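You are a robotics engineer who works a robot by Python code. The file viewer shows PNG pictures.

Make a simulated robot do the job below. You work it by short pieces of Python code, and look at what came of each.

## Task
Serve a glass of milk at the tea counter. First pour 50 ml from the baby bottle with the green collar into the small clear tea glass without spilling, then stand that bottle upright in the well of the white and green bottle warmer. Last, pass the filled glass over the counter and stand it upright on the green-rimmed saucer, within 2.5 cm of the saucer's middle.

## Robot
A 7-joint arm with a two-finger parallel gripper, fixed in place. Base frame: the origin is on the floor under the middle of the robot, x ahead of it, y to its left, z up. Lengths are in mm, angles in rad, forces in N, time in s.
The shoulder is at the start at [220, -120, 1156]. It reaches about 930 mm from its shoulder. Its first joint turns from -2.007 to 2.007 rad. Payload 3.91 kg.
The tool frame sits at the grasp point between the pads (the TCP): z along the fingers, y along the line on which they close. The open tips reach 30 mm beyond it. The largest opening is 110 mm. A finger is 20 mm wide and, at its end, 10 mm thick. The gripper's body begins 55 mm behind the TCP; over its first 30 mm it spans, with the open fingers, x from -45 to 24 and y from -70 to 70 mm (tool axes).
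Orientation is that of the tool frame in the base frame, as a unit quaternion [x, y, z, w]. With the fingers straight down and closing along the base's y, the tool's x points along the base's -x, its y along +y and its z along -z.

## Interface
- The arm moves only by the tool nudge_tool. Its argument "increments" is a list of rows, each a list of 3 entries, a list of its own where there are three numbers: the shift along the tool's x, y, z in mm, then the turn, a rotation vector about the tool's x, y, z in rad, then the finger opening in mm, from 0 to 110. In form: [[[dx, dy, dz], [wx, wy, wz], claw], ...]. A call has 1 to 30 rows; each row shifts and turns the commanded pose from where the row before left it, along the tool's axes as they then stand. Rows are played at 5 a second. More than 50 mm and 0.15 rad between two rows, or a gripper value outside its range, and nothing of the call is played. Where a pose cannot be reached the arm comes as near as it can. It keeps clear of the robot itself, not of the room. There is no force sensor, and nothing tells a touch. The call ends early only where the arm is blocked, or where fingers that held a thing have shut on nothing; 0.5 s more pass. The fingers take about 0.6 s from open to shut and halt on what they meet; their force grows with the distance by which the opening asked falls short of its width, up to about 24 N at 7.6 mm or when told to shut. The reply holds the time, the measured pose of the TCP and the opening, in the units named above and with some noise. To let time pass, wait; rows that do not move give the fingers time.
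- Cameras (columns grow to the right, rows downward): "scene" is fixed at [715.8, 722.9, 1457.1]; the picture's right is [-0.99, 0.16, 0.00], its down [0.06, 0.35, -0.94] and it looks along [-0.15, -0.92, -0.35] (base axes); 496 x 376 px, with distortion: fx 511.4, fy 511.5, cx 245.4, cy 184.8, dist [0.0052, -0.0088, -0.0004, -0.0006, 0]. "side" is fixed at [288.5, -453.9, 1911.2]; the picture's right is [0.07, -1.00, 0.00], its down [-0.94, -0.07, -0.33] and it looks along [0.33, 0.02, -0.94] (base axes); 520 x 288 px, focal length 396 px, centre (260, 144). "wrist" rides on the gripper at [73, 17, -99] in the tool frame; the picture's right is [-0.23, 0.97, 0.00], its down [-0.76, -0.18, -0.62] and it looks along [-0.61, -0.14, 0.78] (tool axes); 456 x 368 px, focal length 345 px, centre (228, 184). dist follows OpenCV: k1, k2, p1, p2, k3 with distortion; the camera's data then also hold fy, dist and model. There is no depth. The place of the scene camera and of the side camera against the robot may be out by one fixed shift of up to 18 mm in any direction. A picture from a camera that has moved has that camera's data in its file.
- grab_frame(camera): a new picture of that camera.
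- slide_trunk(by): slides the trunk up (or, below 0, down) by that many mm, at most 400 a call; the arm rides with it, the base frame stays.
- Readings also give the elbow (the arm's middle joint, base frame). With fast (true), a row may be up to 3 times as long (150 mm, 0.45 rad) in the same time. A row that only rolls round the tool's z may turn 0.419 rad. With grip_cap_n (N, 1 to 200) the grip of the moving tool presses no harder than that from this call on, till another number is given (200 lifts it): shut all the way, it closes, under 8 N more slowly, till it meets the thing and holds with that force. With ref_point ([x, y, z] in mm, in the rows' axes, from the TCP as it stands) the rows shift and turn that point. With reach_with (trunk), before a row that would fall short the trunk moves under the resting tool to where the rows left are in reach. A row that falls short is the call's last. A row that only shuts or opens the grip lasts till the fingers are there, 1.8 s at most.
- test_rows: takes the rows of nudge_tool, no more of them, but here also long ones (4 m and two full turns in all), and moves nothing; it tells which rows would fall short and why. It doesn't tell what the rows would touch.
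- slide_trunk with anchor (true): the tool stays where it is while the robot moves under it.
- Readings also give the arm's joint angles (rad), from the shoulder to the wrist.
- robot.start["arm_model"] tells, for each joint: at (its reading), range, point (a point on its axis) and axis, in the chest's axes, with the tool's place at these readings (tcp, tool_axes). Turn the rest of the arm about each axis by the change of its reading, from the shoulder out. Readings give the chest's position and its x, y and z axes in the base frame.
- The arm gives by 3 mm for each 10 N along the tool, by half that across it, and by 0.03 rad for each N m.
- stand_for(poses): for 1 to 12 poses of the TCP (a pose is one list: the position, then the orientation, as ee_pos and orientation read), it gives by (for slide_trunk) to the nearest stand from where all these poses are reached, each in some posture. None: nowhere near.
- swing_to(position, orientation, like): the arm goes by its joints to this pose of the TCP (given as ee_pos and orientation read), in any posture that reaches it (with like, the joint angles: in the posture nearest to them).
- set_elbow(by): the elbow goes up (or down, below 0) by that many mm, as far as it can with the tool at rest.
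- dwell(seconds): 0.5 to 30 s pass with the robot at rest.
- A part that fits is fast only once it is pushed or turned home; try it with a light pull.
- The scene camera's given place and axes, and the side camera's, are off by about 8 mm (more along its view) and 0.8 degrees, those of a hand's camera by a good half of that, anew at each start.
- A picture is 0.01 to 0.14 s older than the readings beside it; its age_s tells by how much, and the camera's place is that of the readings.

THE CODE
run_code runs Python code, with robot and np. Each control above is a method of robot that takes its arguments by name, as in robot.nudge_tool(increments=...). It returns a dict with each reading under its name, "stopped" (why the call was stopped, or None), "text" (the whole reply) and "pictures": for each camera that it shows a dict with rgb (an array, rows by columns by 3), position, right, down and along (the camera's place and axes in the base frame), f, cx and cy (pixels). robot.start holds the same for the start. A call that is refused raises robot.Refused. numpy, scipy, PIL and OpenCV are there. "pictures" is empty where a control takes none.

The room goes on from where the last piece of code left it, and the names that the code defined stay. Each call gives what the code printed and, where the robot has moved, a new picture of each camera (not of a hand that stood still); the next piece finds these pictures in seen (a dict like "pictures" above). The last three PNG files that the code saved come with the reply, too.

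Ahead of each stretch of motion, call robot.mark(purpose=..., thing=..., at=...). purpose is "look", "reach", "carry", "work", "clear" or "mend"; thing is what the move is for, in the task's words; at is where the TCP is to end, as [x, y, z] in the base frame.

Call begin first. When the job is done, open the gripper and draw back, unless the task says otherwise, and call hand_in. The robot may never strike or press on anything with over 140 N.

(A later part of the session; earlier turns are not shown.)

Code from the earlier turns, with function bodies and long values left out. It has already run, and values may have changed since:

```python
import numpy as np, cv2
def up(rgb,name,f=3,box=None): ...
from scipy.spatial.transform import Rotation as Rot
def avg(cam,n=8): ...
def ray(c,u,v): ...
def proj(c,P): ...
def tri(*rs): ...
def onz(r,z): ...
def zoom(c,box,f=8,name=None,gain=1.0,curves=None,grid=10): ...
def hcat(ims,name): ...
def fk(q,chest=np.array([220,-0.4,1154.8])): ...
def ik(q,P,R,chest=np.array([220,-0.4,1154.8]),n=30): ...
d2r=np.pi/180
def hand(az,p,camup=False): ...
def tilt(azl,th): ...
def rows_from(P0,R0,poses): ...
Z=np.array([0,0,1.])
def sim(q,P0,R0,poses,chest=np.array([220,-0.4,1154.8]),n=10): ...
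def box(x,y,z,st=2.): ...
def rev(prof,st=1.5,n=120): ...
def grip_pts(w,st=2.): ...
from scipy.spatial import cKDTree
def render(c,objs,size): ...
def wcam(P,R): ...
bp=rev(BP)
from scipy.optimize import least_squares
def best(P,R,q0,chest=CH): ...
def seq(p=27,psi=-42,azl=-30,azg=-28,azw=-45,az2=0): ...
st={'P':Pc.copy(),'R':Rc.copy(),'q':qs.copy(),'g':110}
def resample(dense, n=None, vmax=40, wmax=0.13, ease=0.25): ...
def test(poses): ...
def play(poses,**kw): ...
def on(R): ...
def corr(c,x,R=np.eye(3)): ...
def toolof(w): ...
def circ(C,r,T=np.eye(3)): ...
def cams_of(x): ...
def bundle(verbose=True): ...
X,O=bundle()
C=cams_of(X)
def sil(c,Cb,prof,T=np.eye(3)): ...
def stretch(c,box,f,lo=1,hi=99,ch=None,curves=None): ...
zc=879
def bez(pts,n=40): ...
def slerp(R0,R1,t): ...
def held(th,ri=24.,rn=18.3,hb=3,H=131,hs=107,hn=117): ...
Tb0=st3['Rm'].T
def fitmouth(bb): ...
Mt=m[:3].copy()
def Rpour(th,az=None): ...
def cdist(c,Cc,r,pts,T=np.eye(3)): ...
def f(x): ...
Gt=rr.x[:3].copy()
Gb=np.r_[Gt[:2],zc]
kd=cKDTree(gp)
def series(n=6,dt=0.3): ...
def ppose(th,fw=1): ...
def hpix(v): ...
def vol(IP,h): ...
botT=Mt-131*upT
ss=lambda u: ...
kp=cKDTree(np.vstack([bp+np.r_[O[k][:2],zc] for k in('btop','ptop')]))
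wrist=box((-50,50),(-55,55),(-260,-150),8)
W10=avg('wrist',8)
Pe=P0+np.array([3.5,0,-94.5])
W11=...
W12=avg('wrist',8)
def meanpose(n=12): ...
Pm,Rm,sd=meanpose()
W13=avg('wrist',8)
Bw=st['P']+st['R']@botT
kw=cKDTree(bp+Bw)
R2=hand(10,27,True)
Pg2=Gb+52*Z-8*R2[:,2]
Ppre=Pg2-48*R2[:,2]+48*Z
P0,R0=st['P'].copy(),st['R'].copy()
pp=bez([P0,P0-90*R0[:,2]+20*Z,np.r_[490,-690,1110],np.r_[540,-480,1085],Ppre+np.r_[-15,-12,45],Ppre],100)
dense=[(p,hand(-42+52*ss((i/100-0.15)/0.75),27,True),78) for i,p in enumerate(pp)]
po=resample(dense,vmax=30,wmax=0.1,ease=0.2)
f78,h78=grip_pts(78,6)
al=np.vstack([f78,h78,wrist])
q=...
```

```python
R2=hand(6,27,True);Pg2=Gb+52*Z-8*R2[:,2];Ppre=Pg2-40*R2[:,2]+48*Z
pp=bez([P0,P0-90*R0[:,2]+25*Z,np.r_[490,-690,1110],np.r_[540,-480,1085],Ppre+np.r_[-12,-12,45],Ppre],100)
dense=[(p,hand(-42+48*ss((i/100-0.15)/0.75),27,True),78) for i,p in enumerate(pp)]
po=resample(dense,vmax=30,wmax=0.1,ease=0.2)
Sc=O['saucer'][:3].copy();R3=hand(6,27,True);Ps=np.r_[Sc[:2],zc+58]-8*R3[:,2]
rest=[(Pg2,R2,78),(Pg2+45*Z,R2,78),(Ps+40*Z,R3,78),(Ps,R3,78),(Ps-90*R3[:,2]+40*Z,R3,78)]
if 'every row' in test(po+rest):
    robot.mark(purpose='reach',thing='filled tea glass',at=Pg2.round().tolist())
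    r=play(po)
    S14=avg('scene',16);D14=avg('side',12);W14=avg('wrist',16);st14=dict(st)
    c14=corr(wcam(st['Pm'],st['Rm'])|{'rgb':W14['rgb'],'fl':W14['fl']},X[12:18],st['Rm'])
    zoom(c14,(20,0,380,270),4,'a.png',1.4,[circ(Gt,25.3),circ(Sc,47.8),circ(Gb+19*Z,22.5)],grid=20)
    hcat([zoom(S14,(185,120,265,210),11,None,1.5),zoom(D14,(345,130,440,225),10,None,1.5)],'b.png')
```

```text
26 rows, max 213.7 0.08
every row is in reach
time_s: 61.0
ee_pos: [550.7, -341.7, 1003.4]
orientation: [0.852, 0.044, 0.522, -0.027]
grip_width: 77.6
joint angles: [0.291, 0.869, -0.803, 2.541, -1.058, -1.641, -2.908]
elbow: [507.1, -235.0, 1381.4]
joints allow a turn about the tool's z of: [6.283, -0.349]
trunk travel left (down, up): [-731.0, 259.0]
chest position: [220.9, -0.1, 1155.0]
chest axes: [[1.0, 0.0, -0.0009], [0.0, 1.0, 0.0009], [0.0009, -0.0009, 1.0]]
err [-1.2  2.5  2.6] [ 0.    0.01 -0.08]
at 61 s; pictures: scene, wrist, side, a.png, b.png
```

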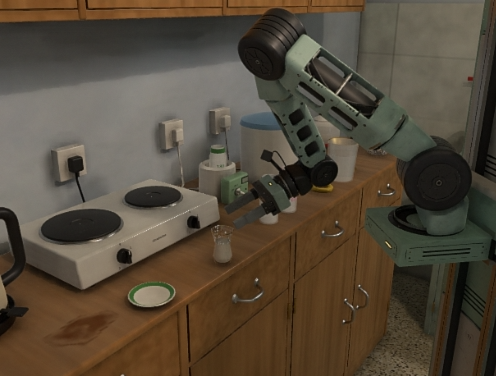

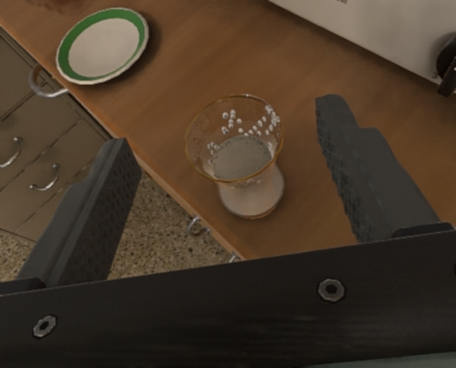

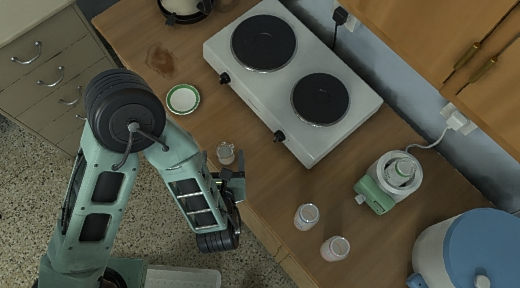

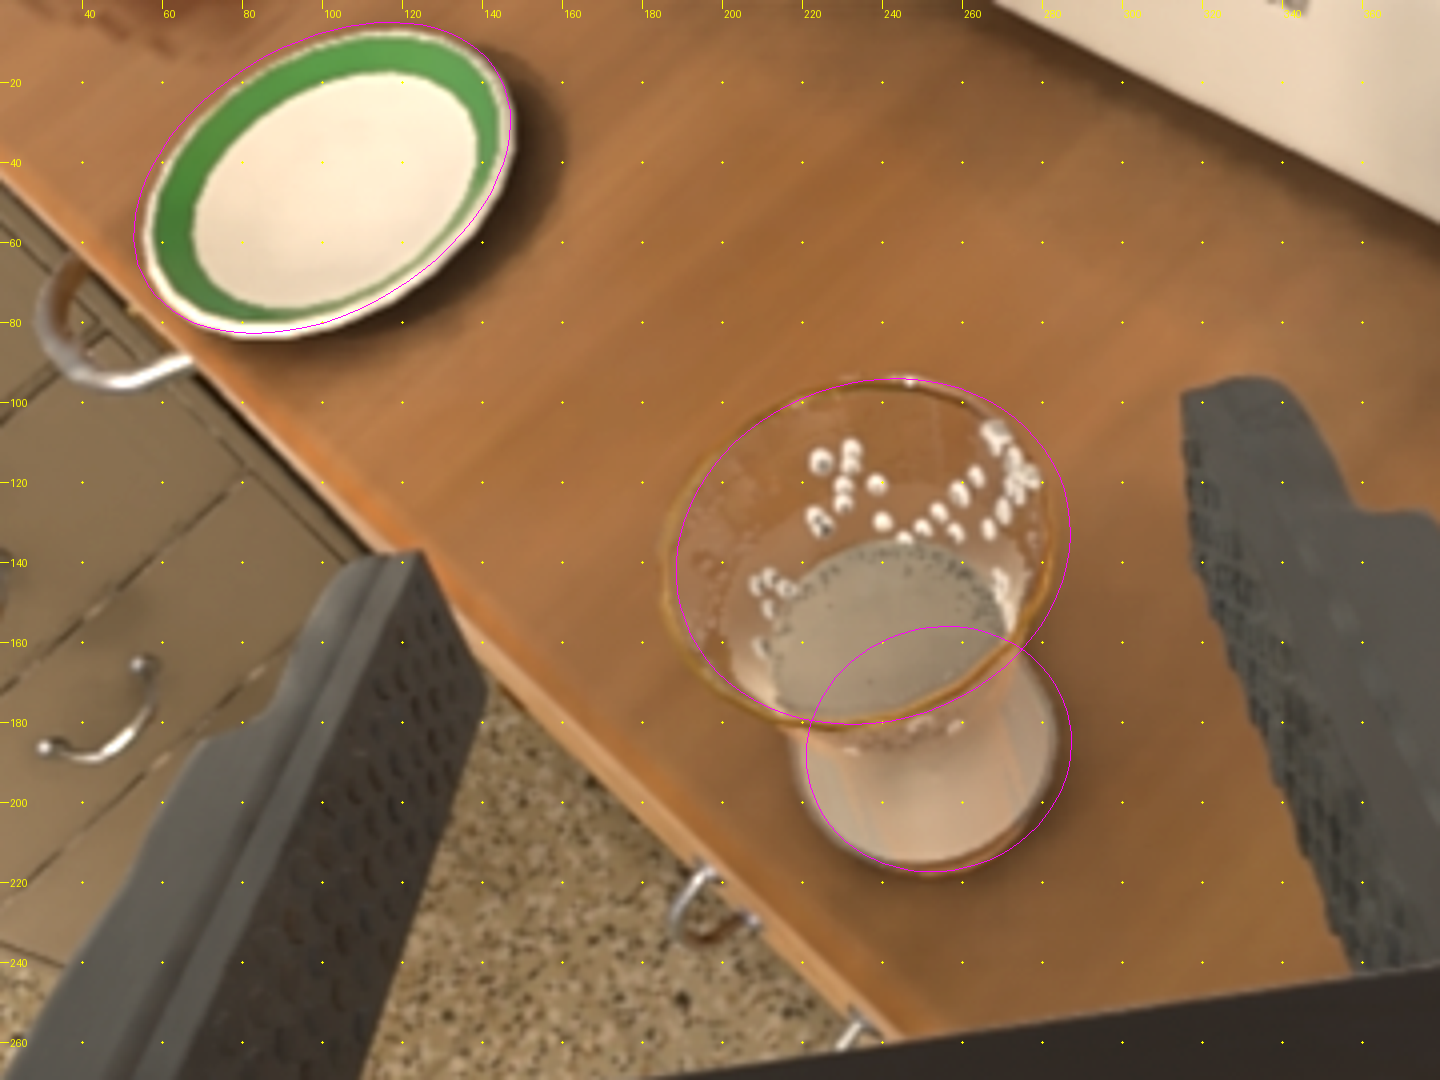

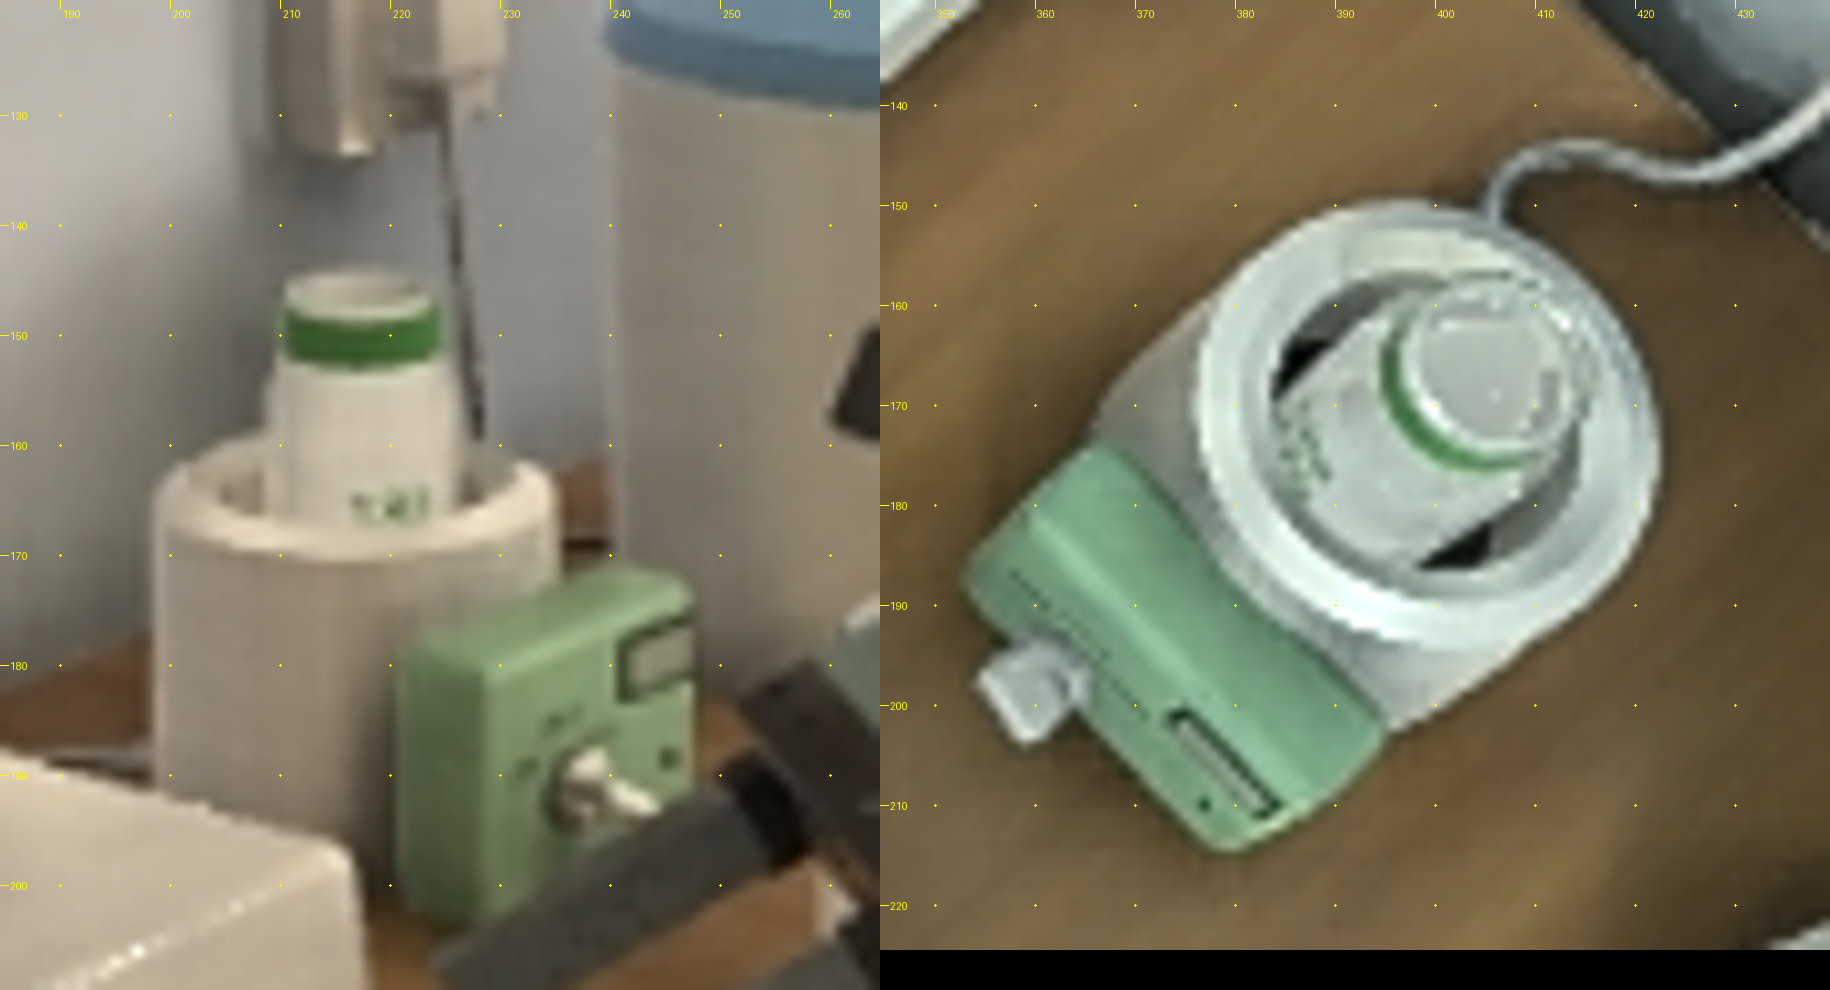

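```python
Pg2c=Pg2+np.array([0.5,-1.2,-1])
pp=bez([st['P'],Pg2c-20*R2[:,2]+12*Z,Pg2c]);dense=[(p,R2,72) for p in pp]
po=resample(dense,vmax=16,ease=0.3);f72,h72=grip_pts(72,4)
print([round(kd.query(np.vstack([f72,h72])@R.T+P)[0].min()) for P,R,_ in po],(np.vstack([f72,h72,wrist])@R2.T+Pg2c)[:,2].min())
if 'every row' in test(po):
    r=play(po)
    W15=avg('wrist',12);S15=avg('scene',8);st15=dict(st)
    c=corr(wcam(st['Pm'],st['Rm'])|{'rgb':W15['rgb']},X[12:18],st['Rm'])
    zoom(c,(60,20,400,290),4,'a.png',1.4,[circ(Gt,25.3),circ(Gb+19*Z,22.5)],grid=20)
    zoom(S15,(195,180,295,280),10,'b.png',1.5)
```

```text
[18, 13, 9, 10, 12, 13, 13] 911.1021437638462
7 rows, max 15.6 0.0
every row is in reach
time_s: 62.7
ee_pos: [586.6, -340.1, 933.8]
orientation: [0.852, 0.043, 0.521, -0.027]
grip_width: 71.5
joint angles: [0.298, 1.054, -0.642, 2.423, -0.864, -1.653, -2.929]
elbow: [545.2, -244.1, 1315.8]
joints allow a turn about the tool's z of: [6.283, -0.349]
trunk travel left (down, up): [-731.0, 259.0]
chest position: [221.0, -0.1, 1155.0]
chest axes: [[1.0, 0.0, -0.001], [0.0, 1.0, 0.0009], [0.001, -0.0009, 1.0]]
err [-1.2  1.6  0.2] [ 0.06  0.11 -0.18]
at 63 s; pictures: scene, wrist, side, a.png, b.png
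```

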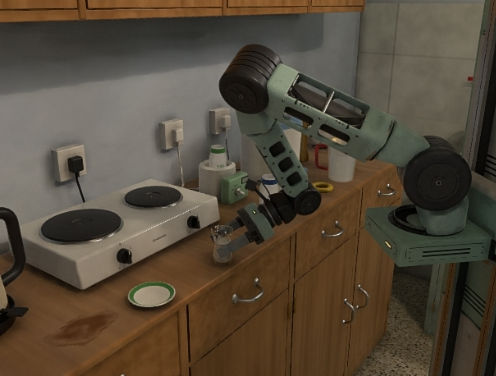

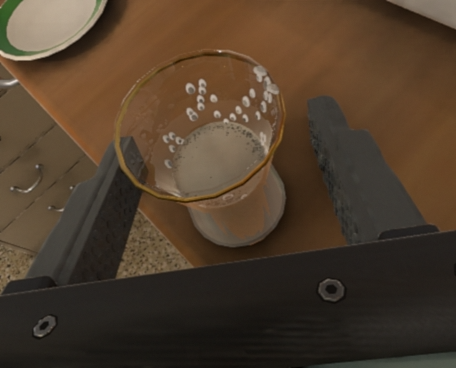

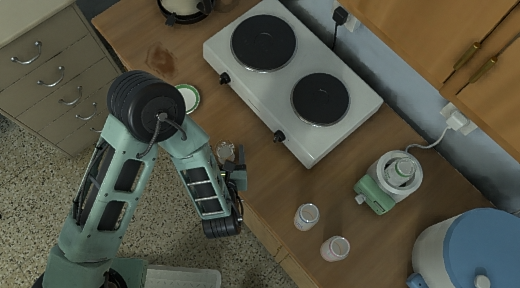

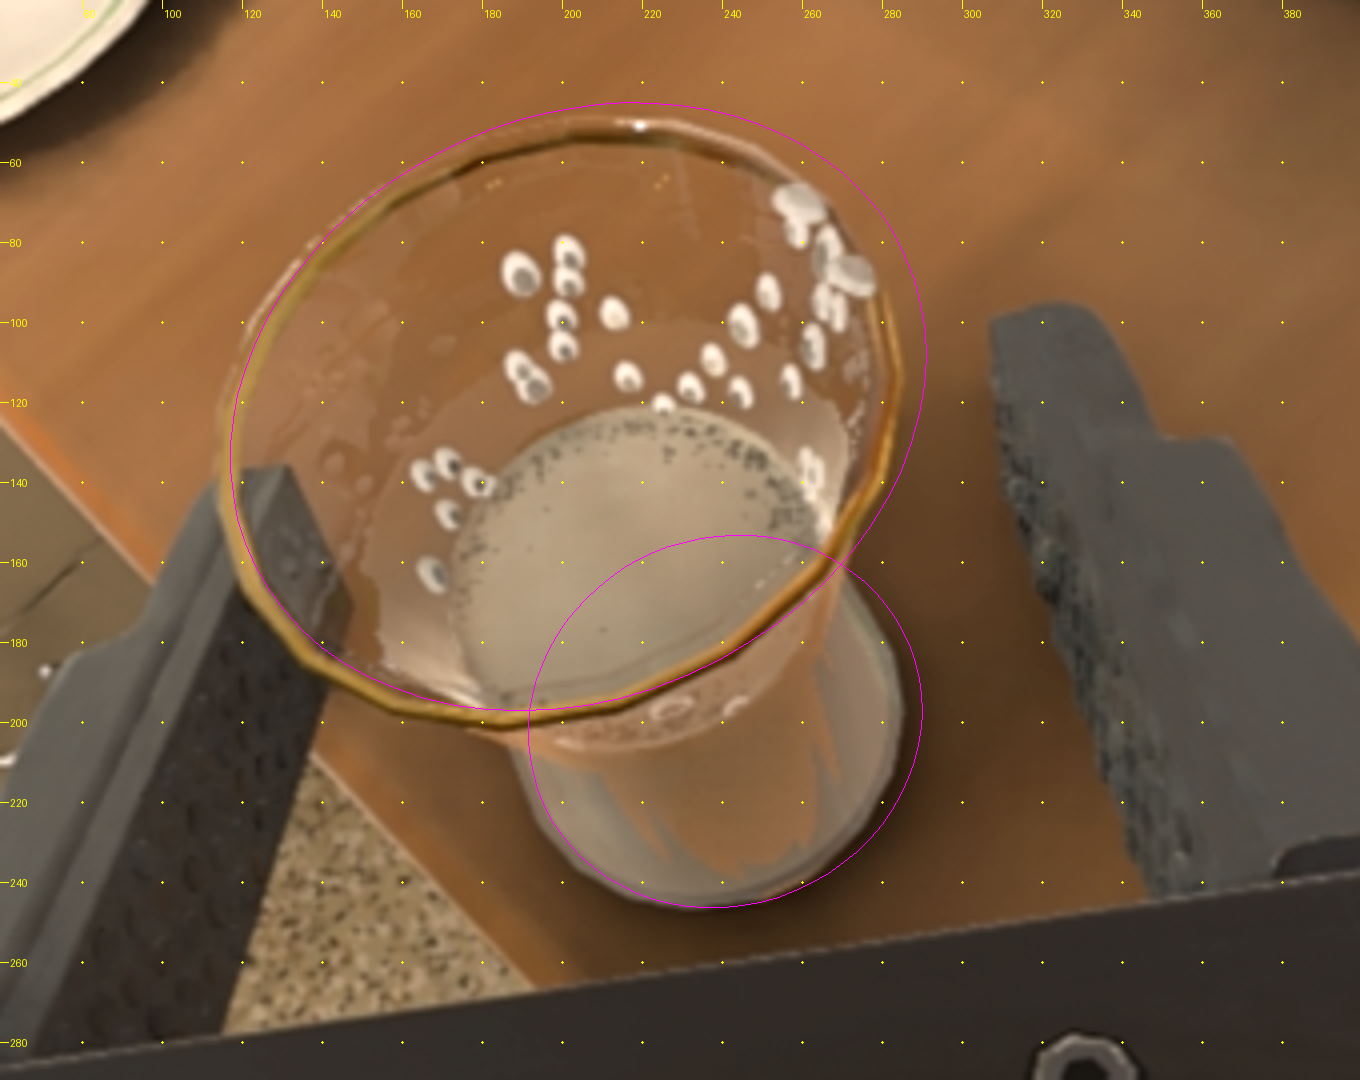

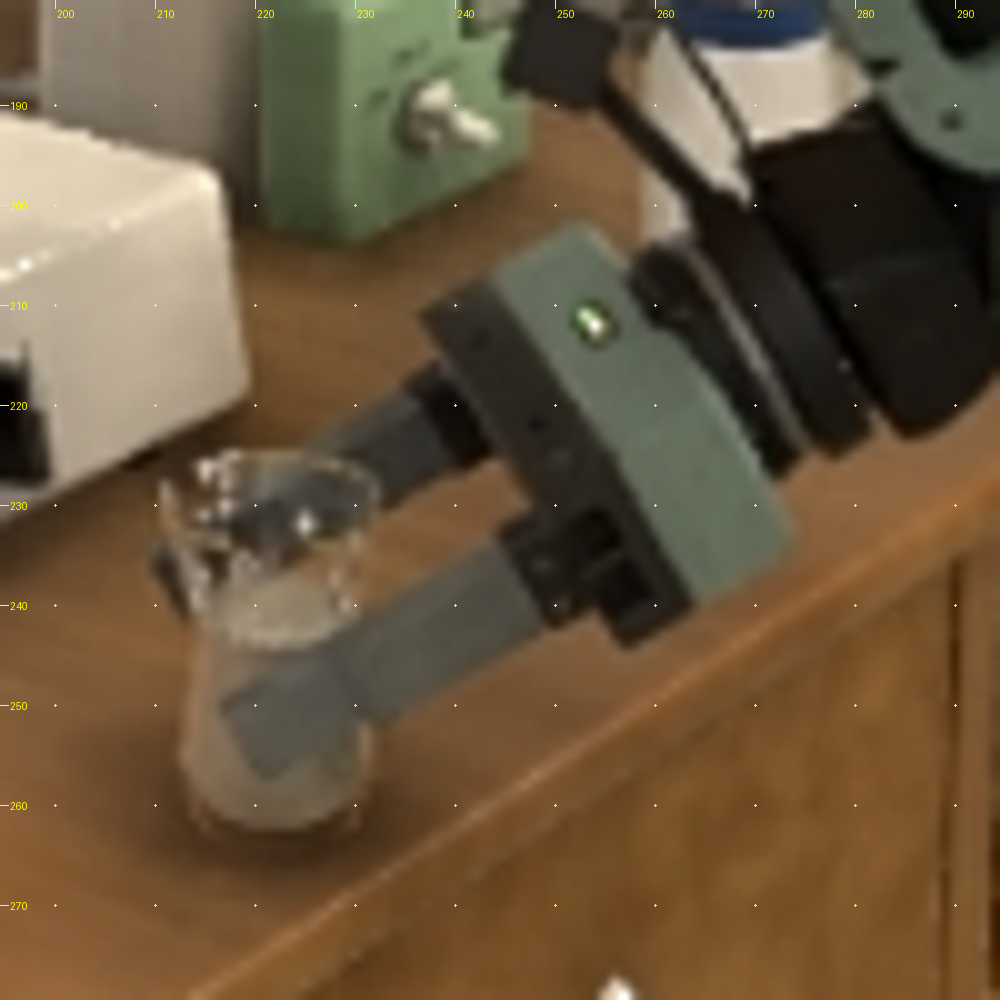

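```python
r=play([(st['P'],st['R'],0)],grip_cap_n=14)
W16=avg('wrist',12);S16=avg('scene',8);st16=dict(st)
hcat([zoom(W15,(90,30,330,270),4,None,1.4,grid=20),zoom(W16,(90,30,330,270),4,None,1.4,grid=20)],'a.png')
hcat([zoom(S15,(200,210,260,275),12,None,1.5),zoom(S16,(200,210,260,275),12,None,1.5)],'b.png')
def f(x):
    o=[]
    for c,bb,w in((c14,[55,6.5,148.7,84.3],1),(C['s'],[127.4,281,175.2,306.6],1.5),(C['d'],[165.4,83.4,199.4,114.6],1.5)):
        uv=proj(c,circ(x[:3],x[3]));o.append((np.r_[uv.min(0),uv.max(0)]-bb)*w)
    return np.concatenate(o)
rr=least_squares(f,O['saucer']);print(rr.x,rr.fun.round(1));Sc=rr.x[:3]
def f(x):
    o=[]
    for c,bb,w in((c14,[67.3,17,138.7,76.5],1),(C['s'],[133.2,285.3,169.6,304.8],1.5),(C['d'],[169.4,87.4,195.4,111],1.5)):
        uv=proj(c,circ(np.r_[Sc[:2],x[0]],x[1]));o.append((np.r_[uv.min(0),uv.max(0)]-bb)*w)
    return np.concatenate(o)
rr=least_squares(f,[890,36]);print(rr.x,rr.fun.round(1))
```

```text
time_s: 64.4
ee_pos: [586.8, -339.9, 935.2]
orientation: [0.852, 0.044, 0.521, -0.026]
grip_width: 41.3
joint angles: [0.295, 1.052, -0.642, 2.426, -0.86, -1.653, -2.932]
elbow: [546.8, -239.4, 1318.4]
joints allow a turn about the tool's z of: [6.283, -0.349]
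trunk travel left (down, up): [-731.0, 259.0]
chest position: [221.0, -0.1, 1155.0]
chest axes: [[1.0, 0.0, -0.001], [0.0, 1.0, 0.0009], [0.001, -0.0009, 1.0]]
err [-1.   1.8  1.6] [-0.1   0.1  -0.14]
[ 755.25965262 -200.07615366  896.0709281    47.8793777 ] [-0.4 -0.4 -0.  -0.4  0.2  0.5  0.4  0.5  0.8  0.6  0.5 -0.2]
[893.19530577  36.67461704] [-0.2 -0.2 -0.1 -0.4  0.2 -0.   0.6  0.3  1.   0.6  0.8  0.3]
at 64 s; pictures: scene, wrist, side, a.png, b.png
```

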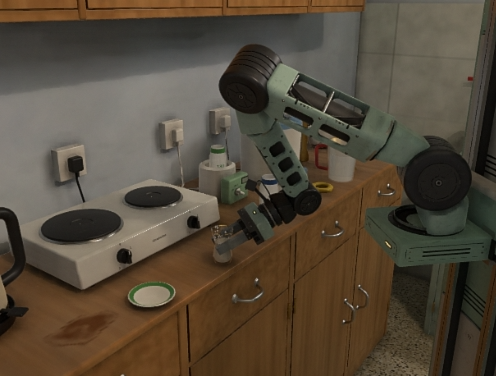

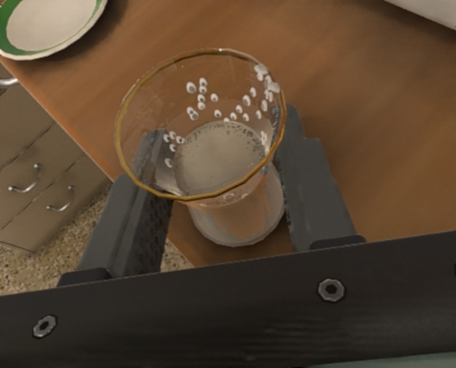

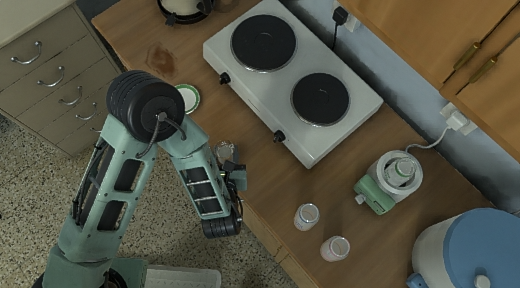

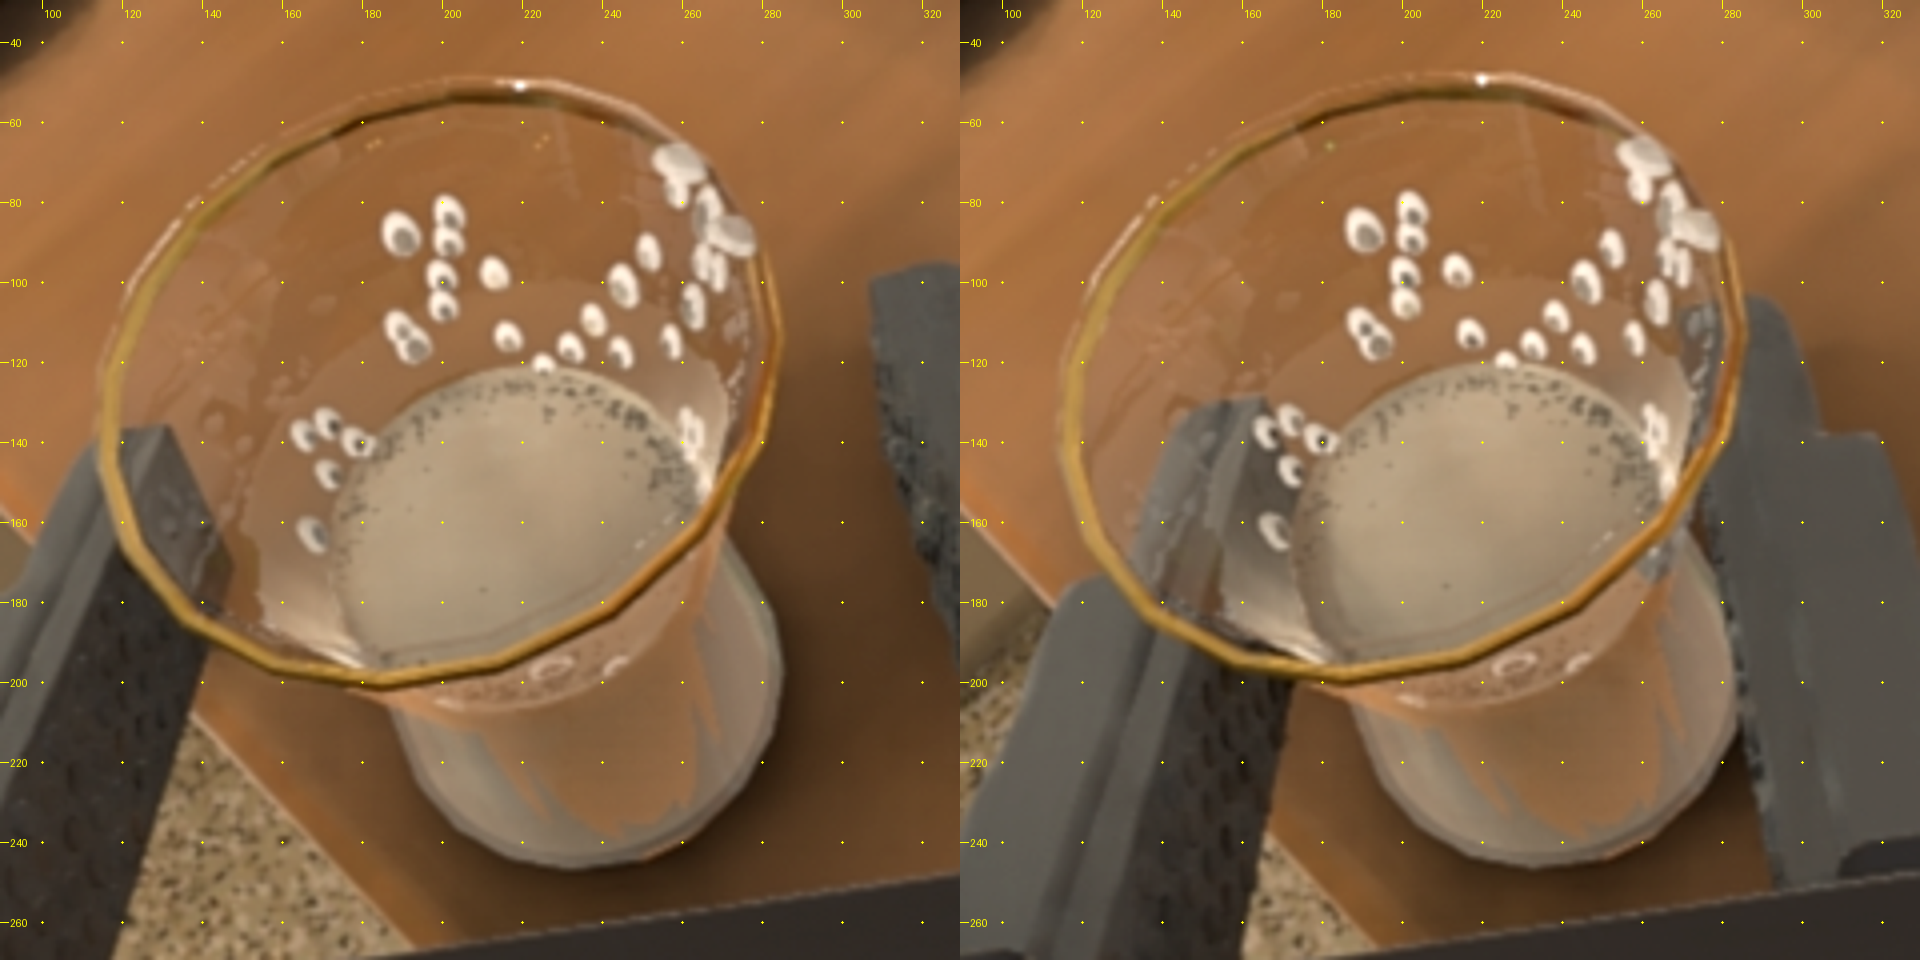

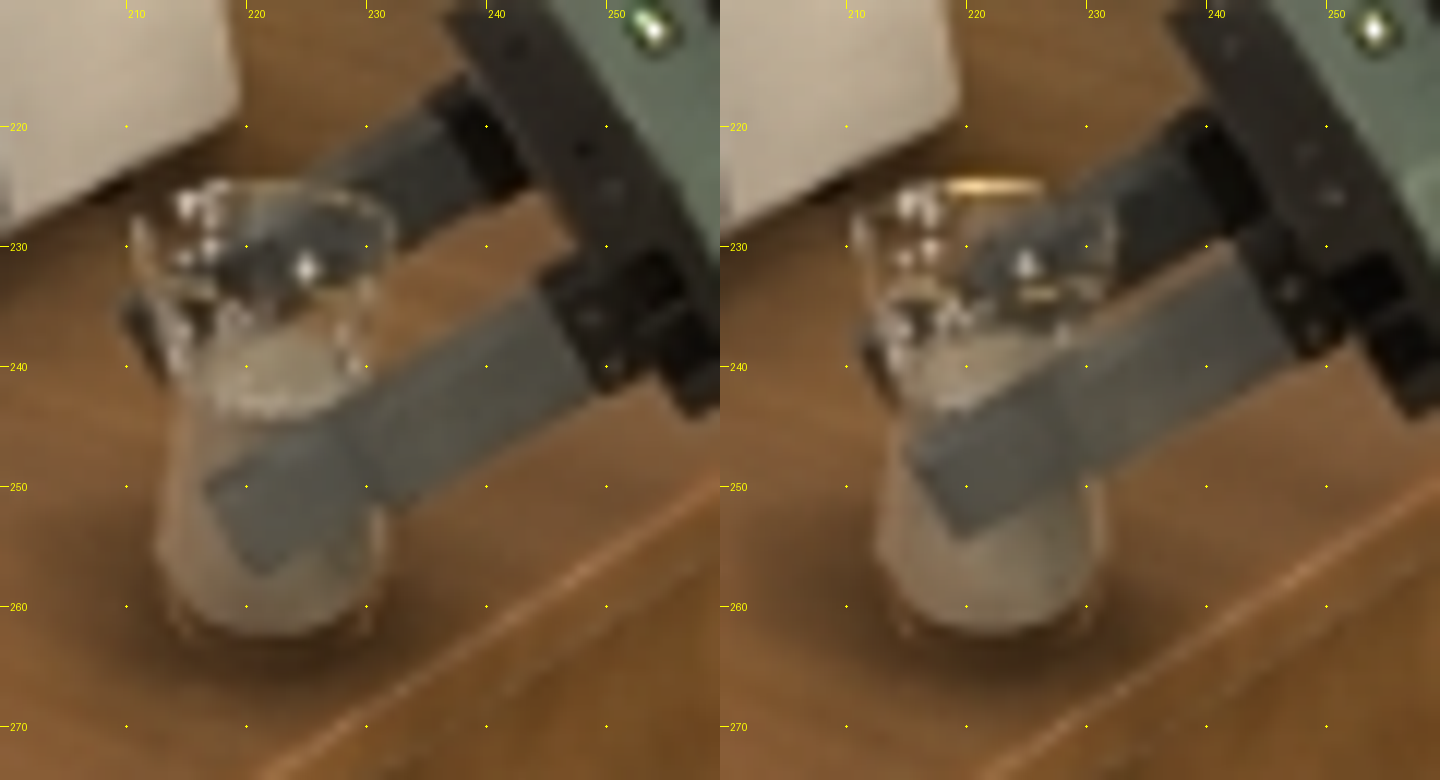

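```python
P0=st['P'].copy();Ppick=P0.copy();Ps=P0+np.r_[(Sc-Gb)[:2],0]
pp=bez([P0,P0+50*Z,P0*0.75+Ps*0.25+55*Z,P0*0.2+Ps*0.8+50*Z,Ps+52*Z,Ps+19*Z],100);dense=[(p,R2,0) for p in pp]
po=resample(dense,vmax=17,ease=0.3)
if 'every row' in test(po):
    robot.mark(purpose='carry',thing='filled tea glass, to the green-rimmed saucer',at=(Ps+5*Z).round().tolist())
    r=play(po)
    W17=avg('wrist',12);S17=avg('scene',12);D17=avg('side',8);st17=dict(st)
    hcat([zoom(W16,(90,30,330,270),3,None,1.4,grid=20),zoom(W17,(90,30,390,300),4,None,1.2,grid=20)],'a.png')
    gb=Gb+st['P']-Ppick
    hcat([zoom(corr(S17,X[:6]),(115,225,195,315),11,None,1.3,[circ(gb,19),circ(Sc,47.8)]),zoom(D17,(150,60,220,130),11,None,1.5)],'b.png')
```

```text
22 rows, max 16.2 0.0
every row is in reach
time_s: 69.4
ee_pos: [748.9, -199.9, 953.5]
orientation: [0.852, 0.043, 0.521, -0.027]
grip_width: 41.3
joint angles: [-0.175, 0.925, -0.51, 2.265, -0.421, -1.215, -2.723]
elbow: [544.0, -81.4, 1358.6]
joints allow a turn about the tool's z of: [6.283, -1.396]
trunk travel left (down, up): [-731.0, 259.0]
chest position: [220.5, -0.4, 1154.4]
chest axes: [[1.0, 0.0, -0.0011], [0.0, 1.0, 0.0006], [0.0011, -0.0006, 1.0]]
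err [0.2 2.1 0.9] [ 0.06  0.11 -0.18]
at 69 s; pictures: scene, wrist, side, a.png, b.png
```

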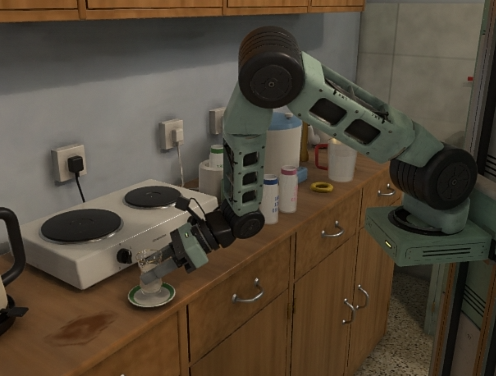

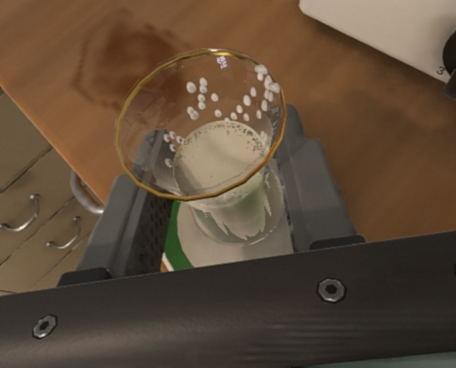

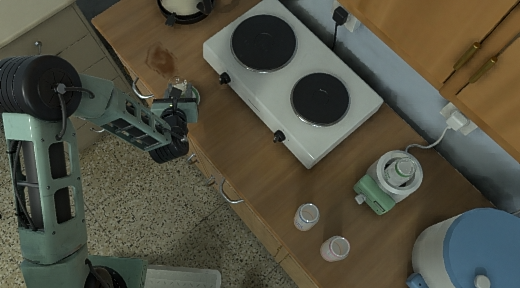

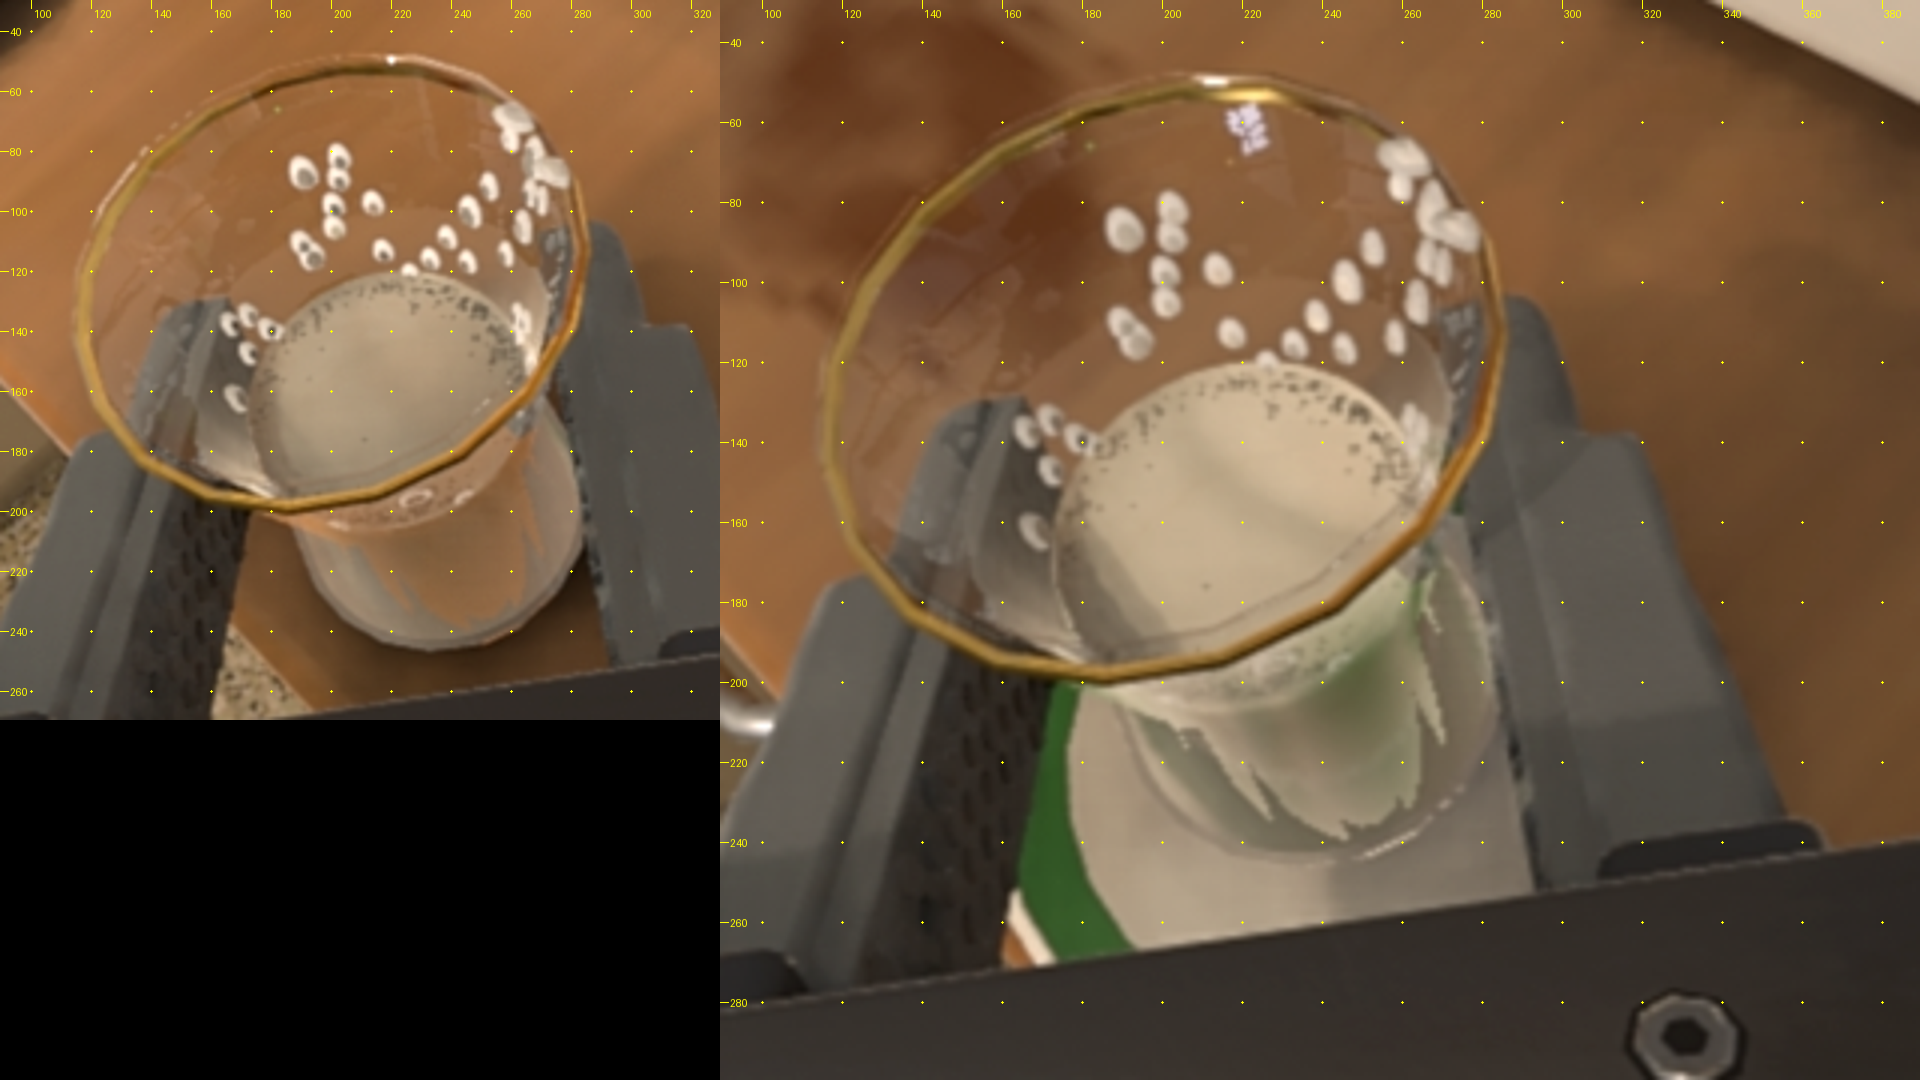

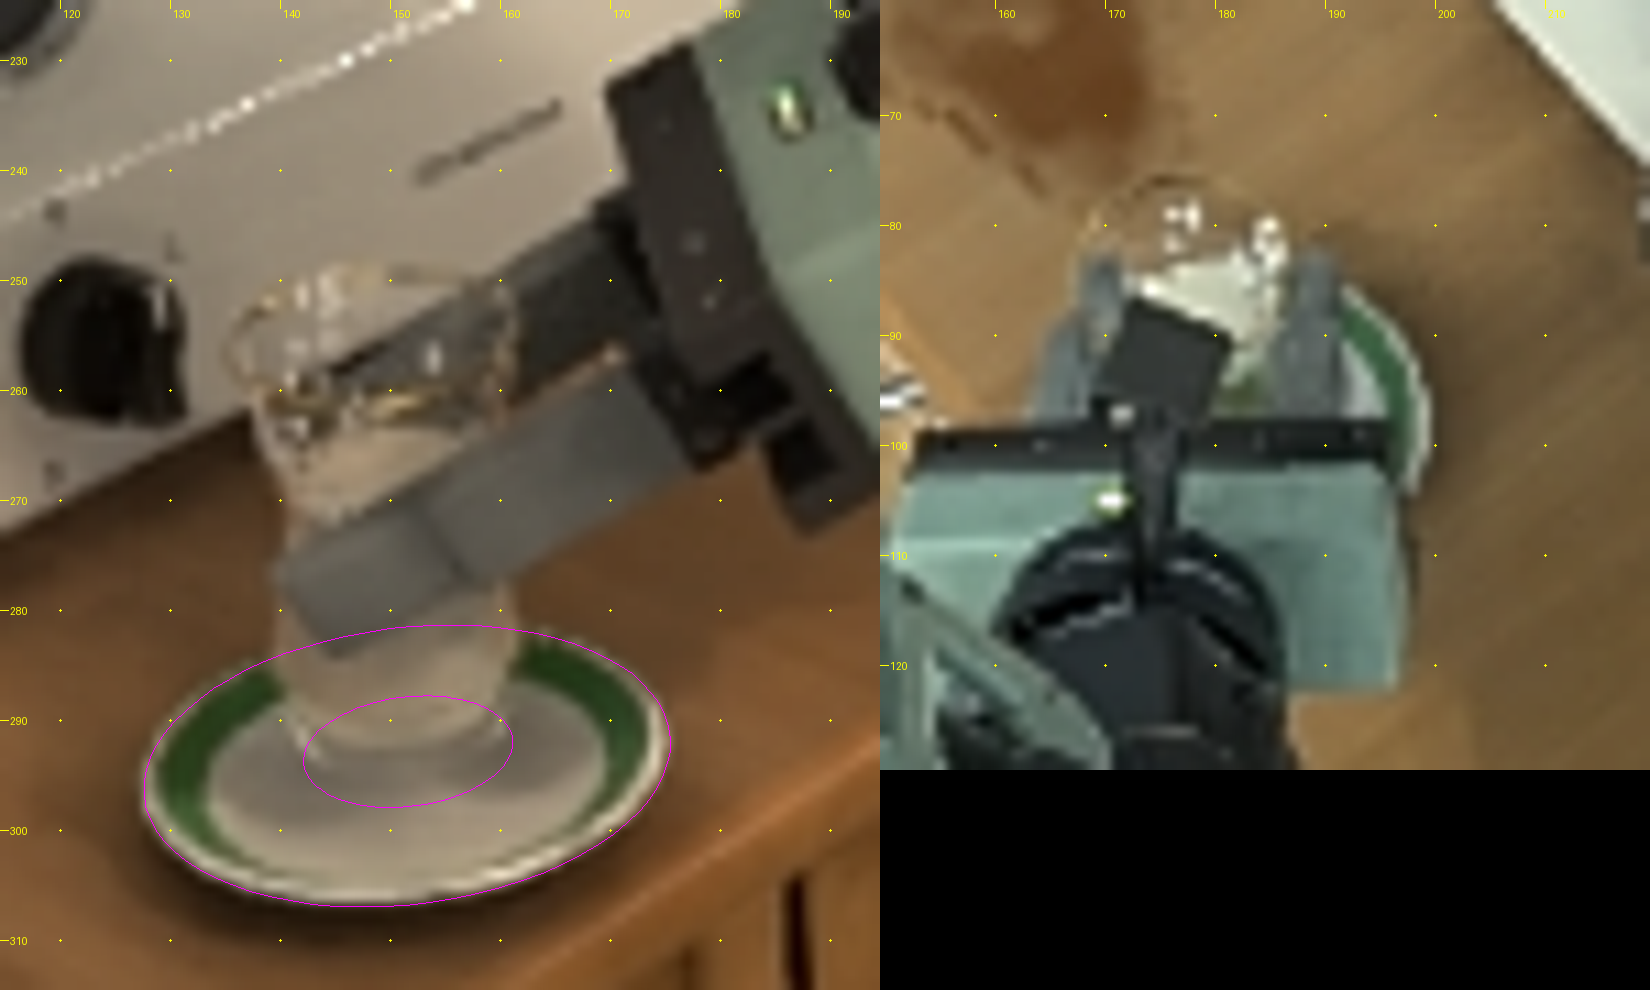

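```python
P0=st['P'].copy()
r=play([(P0+np.array([-min(1,d/8),0,-d]),R2,0) for d in (2.5,6,9,11.5,13.5,15,16)])
W18=avg('wrist',12);S18=avg('scene',12);st18=dict(st);print(toolof(W18)[0]-st['P'],toolof(W17)[0]-st17['P'])
hcat([zoom(W17,(90,30,330,280),4,None,1.2,grid=20),zoom(W18,(90,30,330,280),4,None,1.2,grid=20)],'a.png')
hcat([zoom(corr(S,X[:6]),(115,225,195,315),11,None,1.3,[circ(Gt+s_['P']-Ppick,25.3)]) for S,s_ in((S17,st17),(S18,st18))],'b.png')
a=cv2.resize(S17['fl'].astype(np.float32),None,fx=8,fy=8,interpolation=cv2.INTER_CUBIC);b=cv2.resize(S18['fl'].astype(np.float32),None,fx=8,fy=8,interpolation=cv2.INTER_CUBIC)
m=cv2.matchTemplate(b[228*8:285*8,168*8:200*8],a[233*8:268*8,176*8:194*8],cv2.TM_CCOEFF_NORMED);l=cv2.minMaxLoc(m)[3];print('seen shift',l[0]/8-8,l[1]/8-5)
pb=-65*R2[:,2]+20*R2[:,0];print('asked shift',proj(C['s'],st18['P']+pb)-proj(C['s'],st17['P']+pb))
```

```text
time_s: 70.9
ee_pos: [747.7, -200.9, 938.6]
orientation: [0.852, 0.043, 0.521, -0.026]
grip_width: 41.3
joint angles: [-0.168, 0.97, -0.499, 2.255, -0.4, -1.248, -2.731]
elbow: [551.4, -84.4, 1345.4]
joints allow a turn about the tool's z of: [6.283, -1.396]
trunk travel left (down, up): [-731.0, 259.0]
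chest position: [220.4, -0.4, 1154.5]
chest axes: [[1.0, 0.0, -0.0011], [0.0, 1.0, 0.0006], [0.0011, -0.0006, 1.0]]
err [0.  1.1 2. ] [-0.04  0.11 -0.24]
[-0.9470183   1.11463419  2.09657976] [-0.92445491  1.88238644 -0.0512698 ]
seen shift 1.25 7.0
asked shift [[0.84122083 7.15743365]]
at 71 s; pictures: scene, wrist, side, a.png, b.png
```

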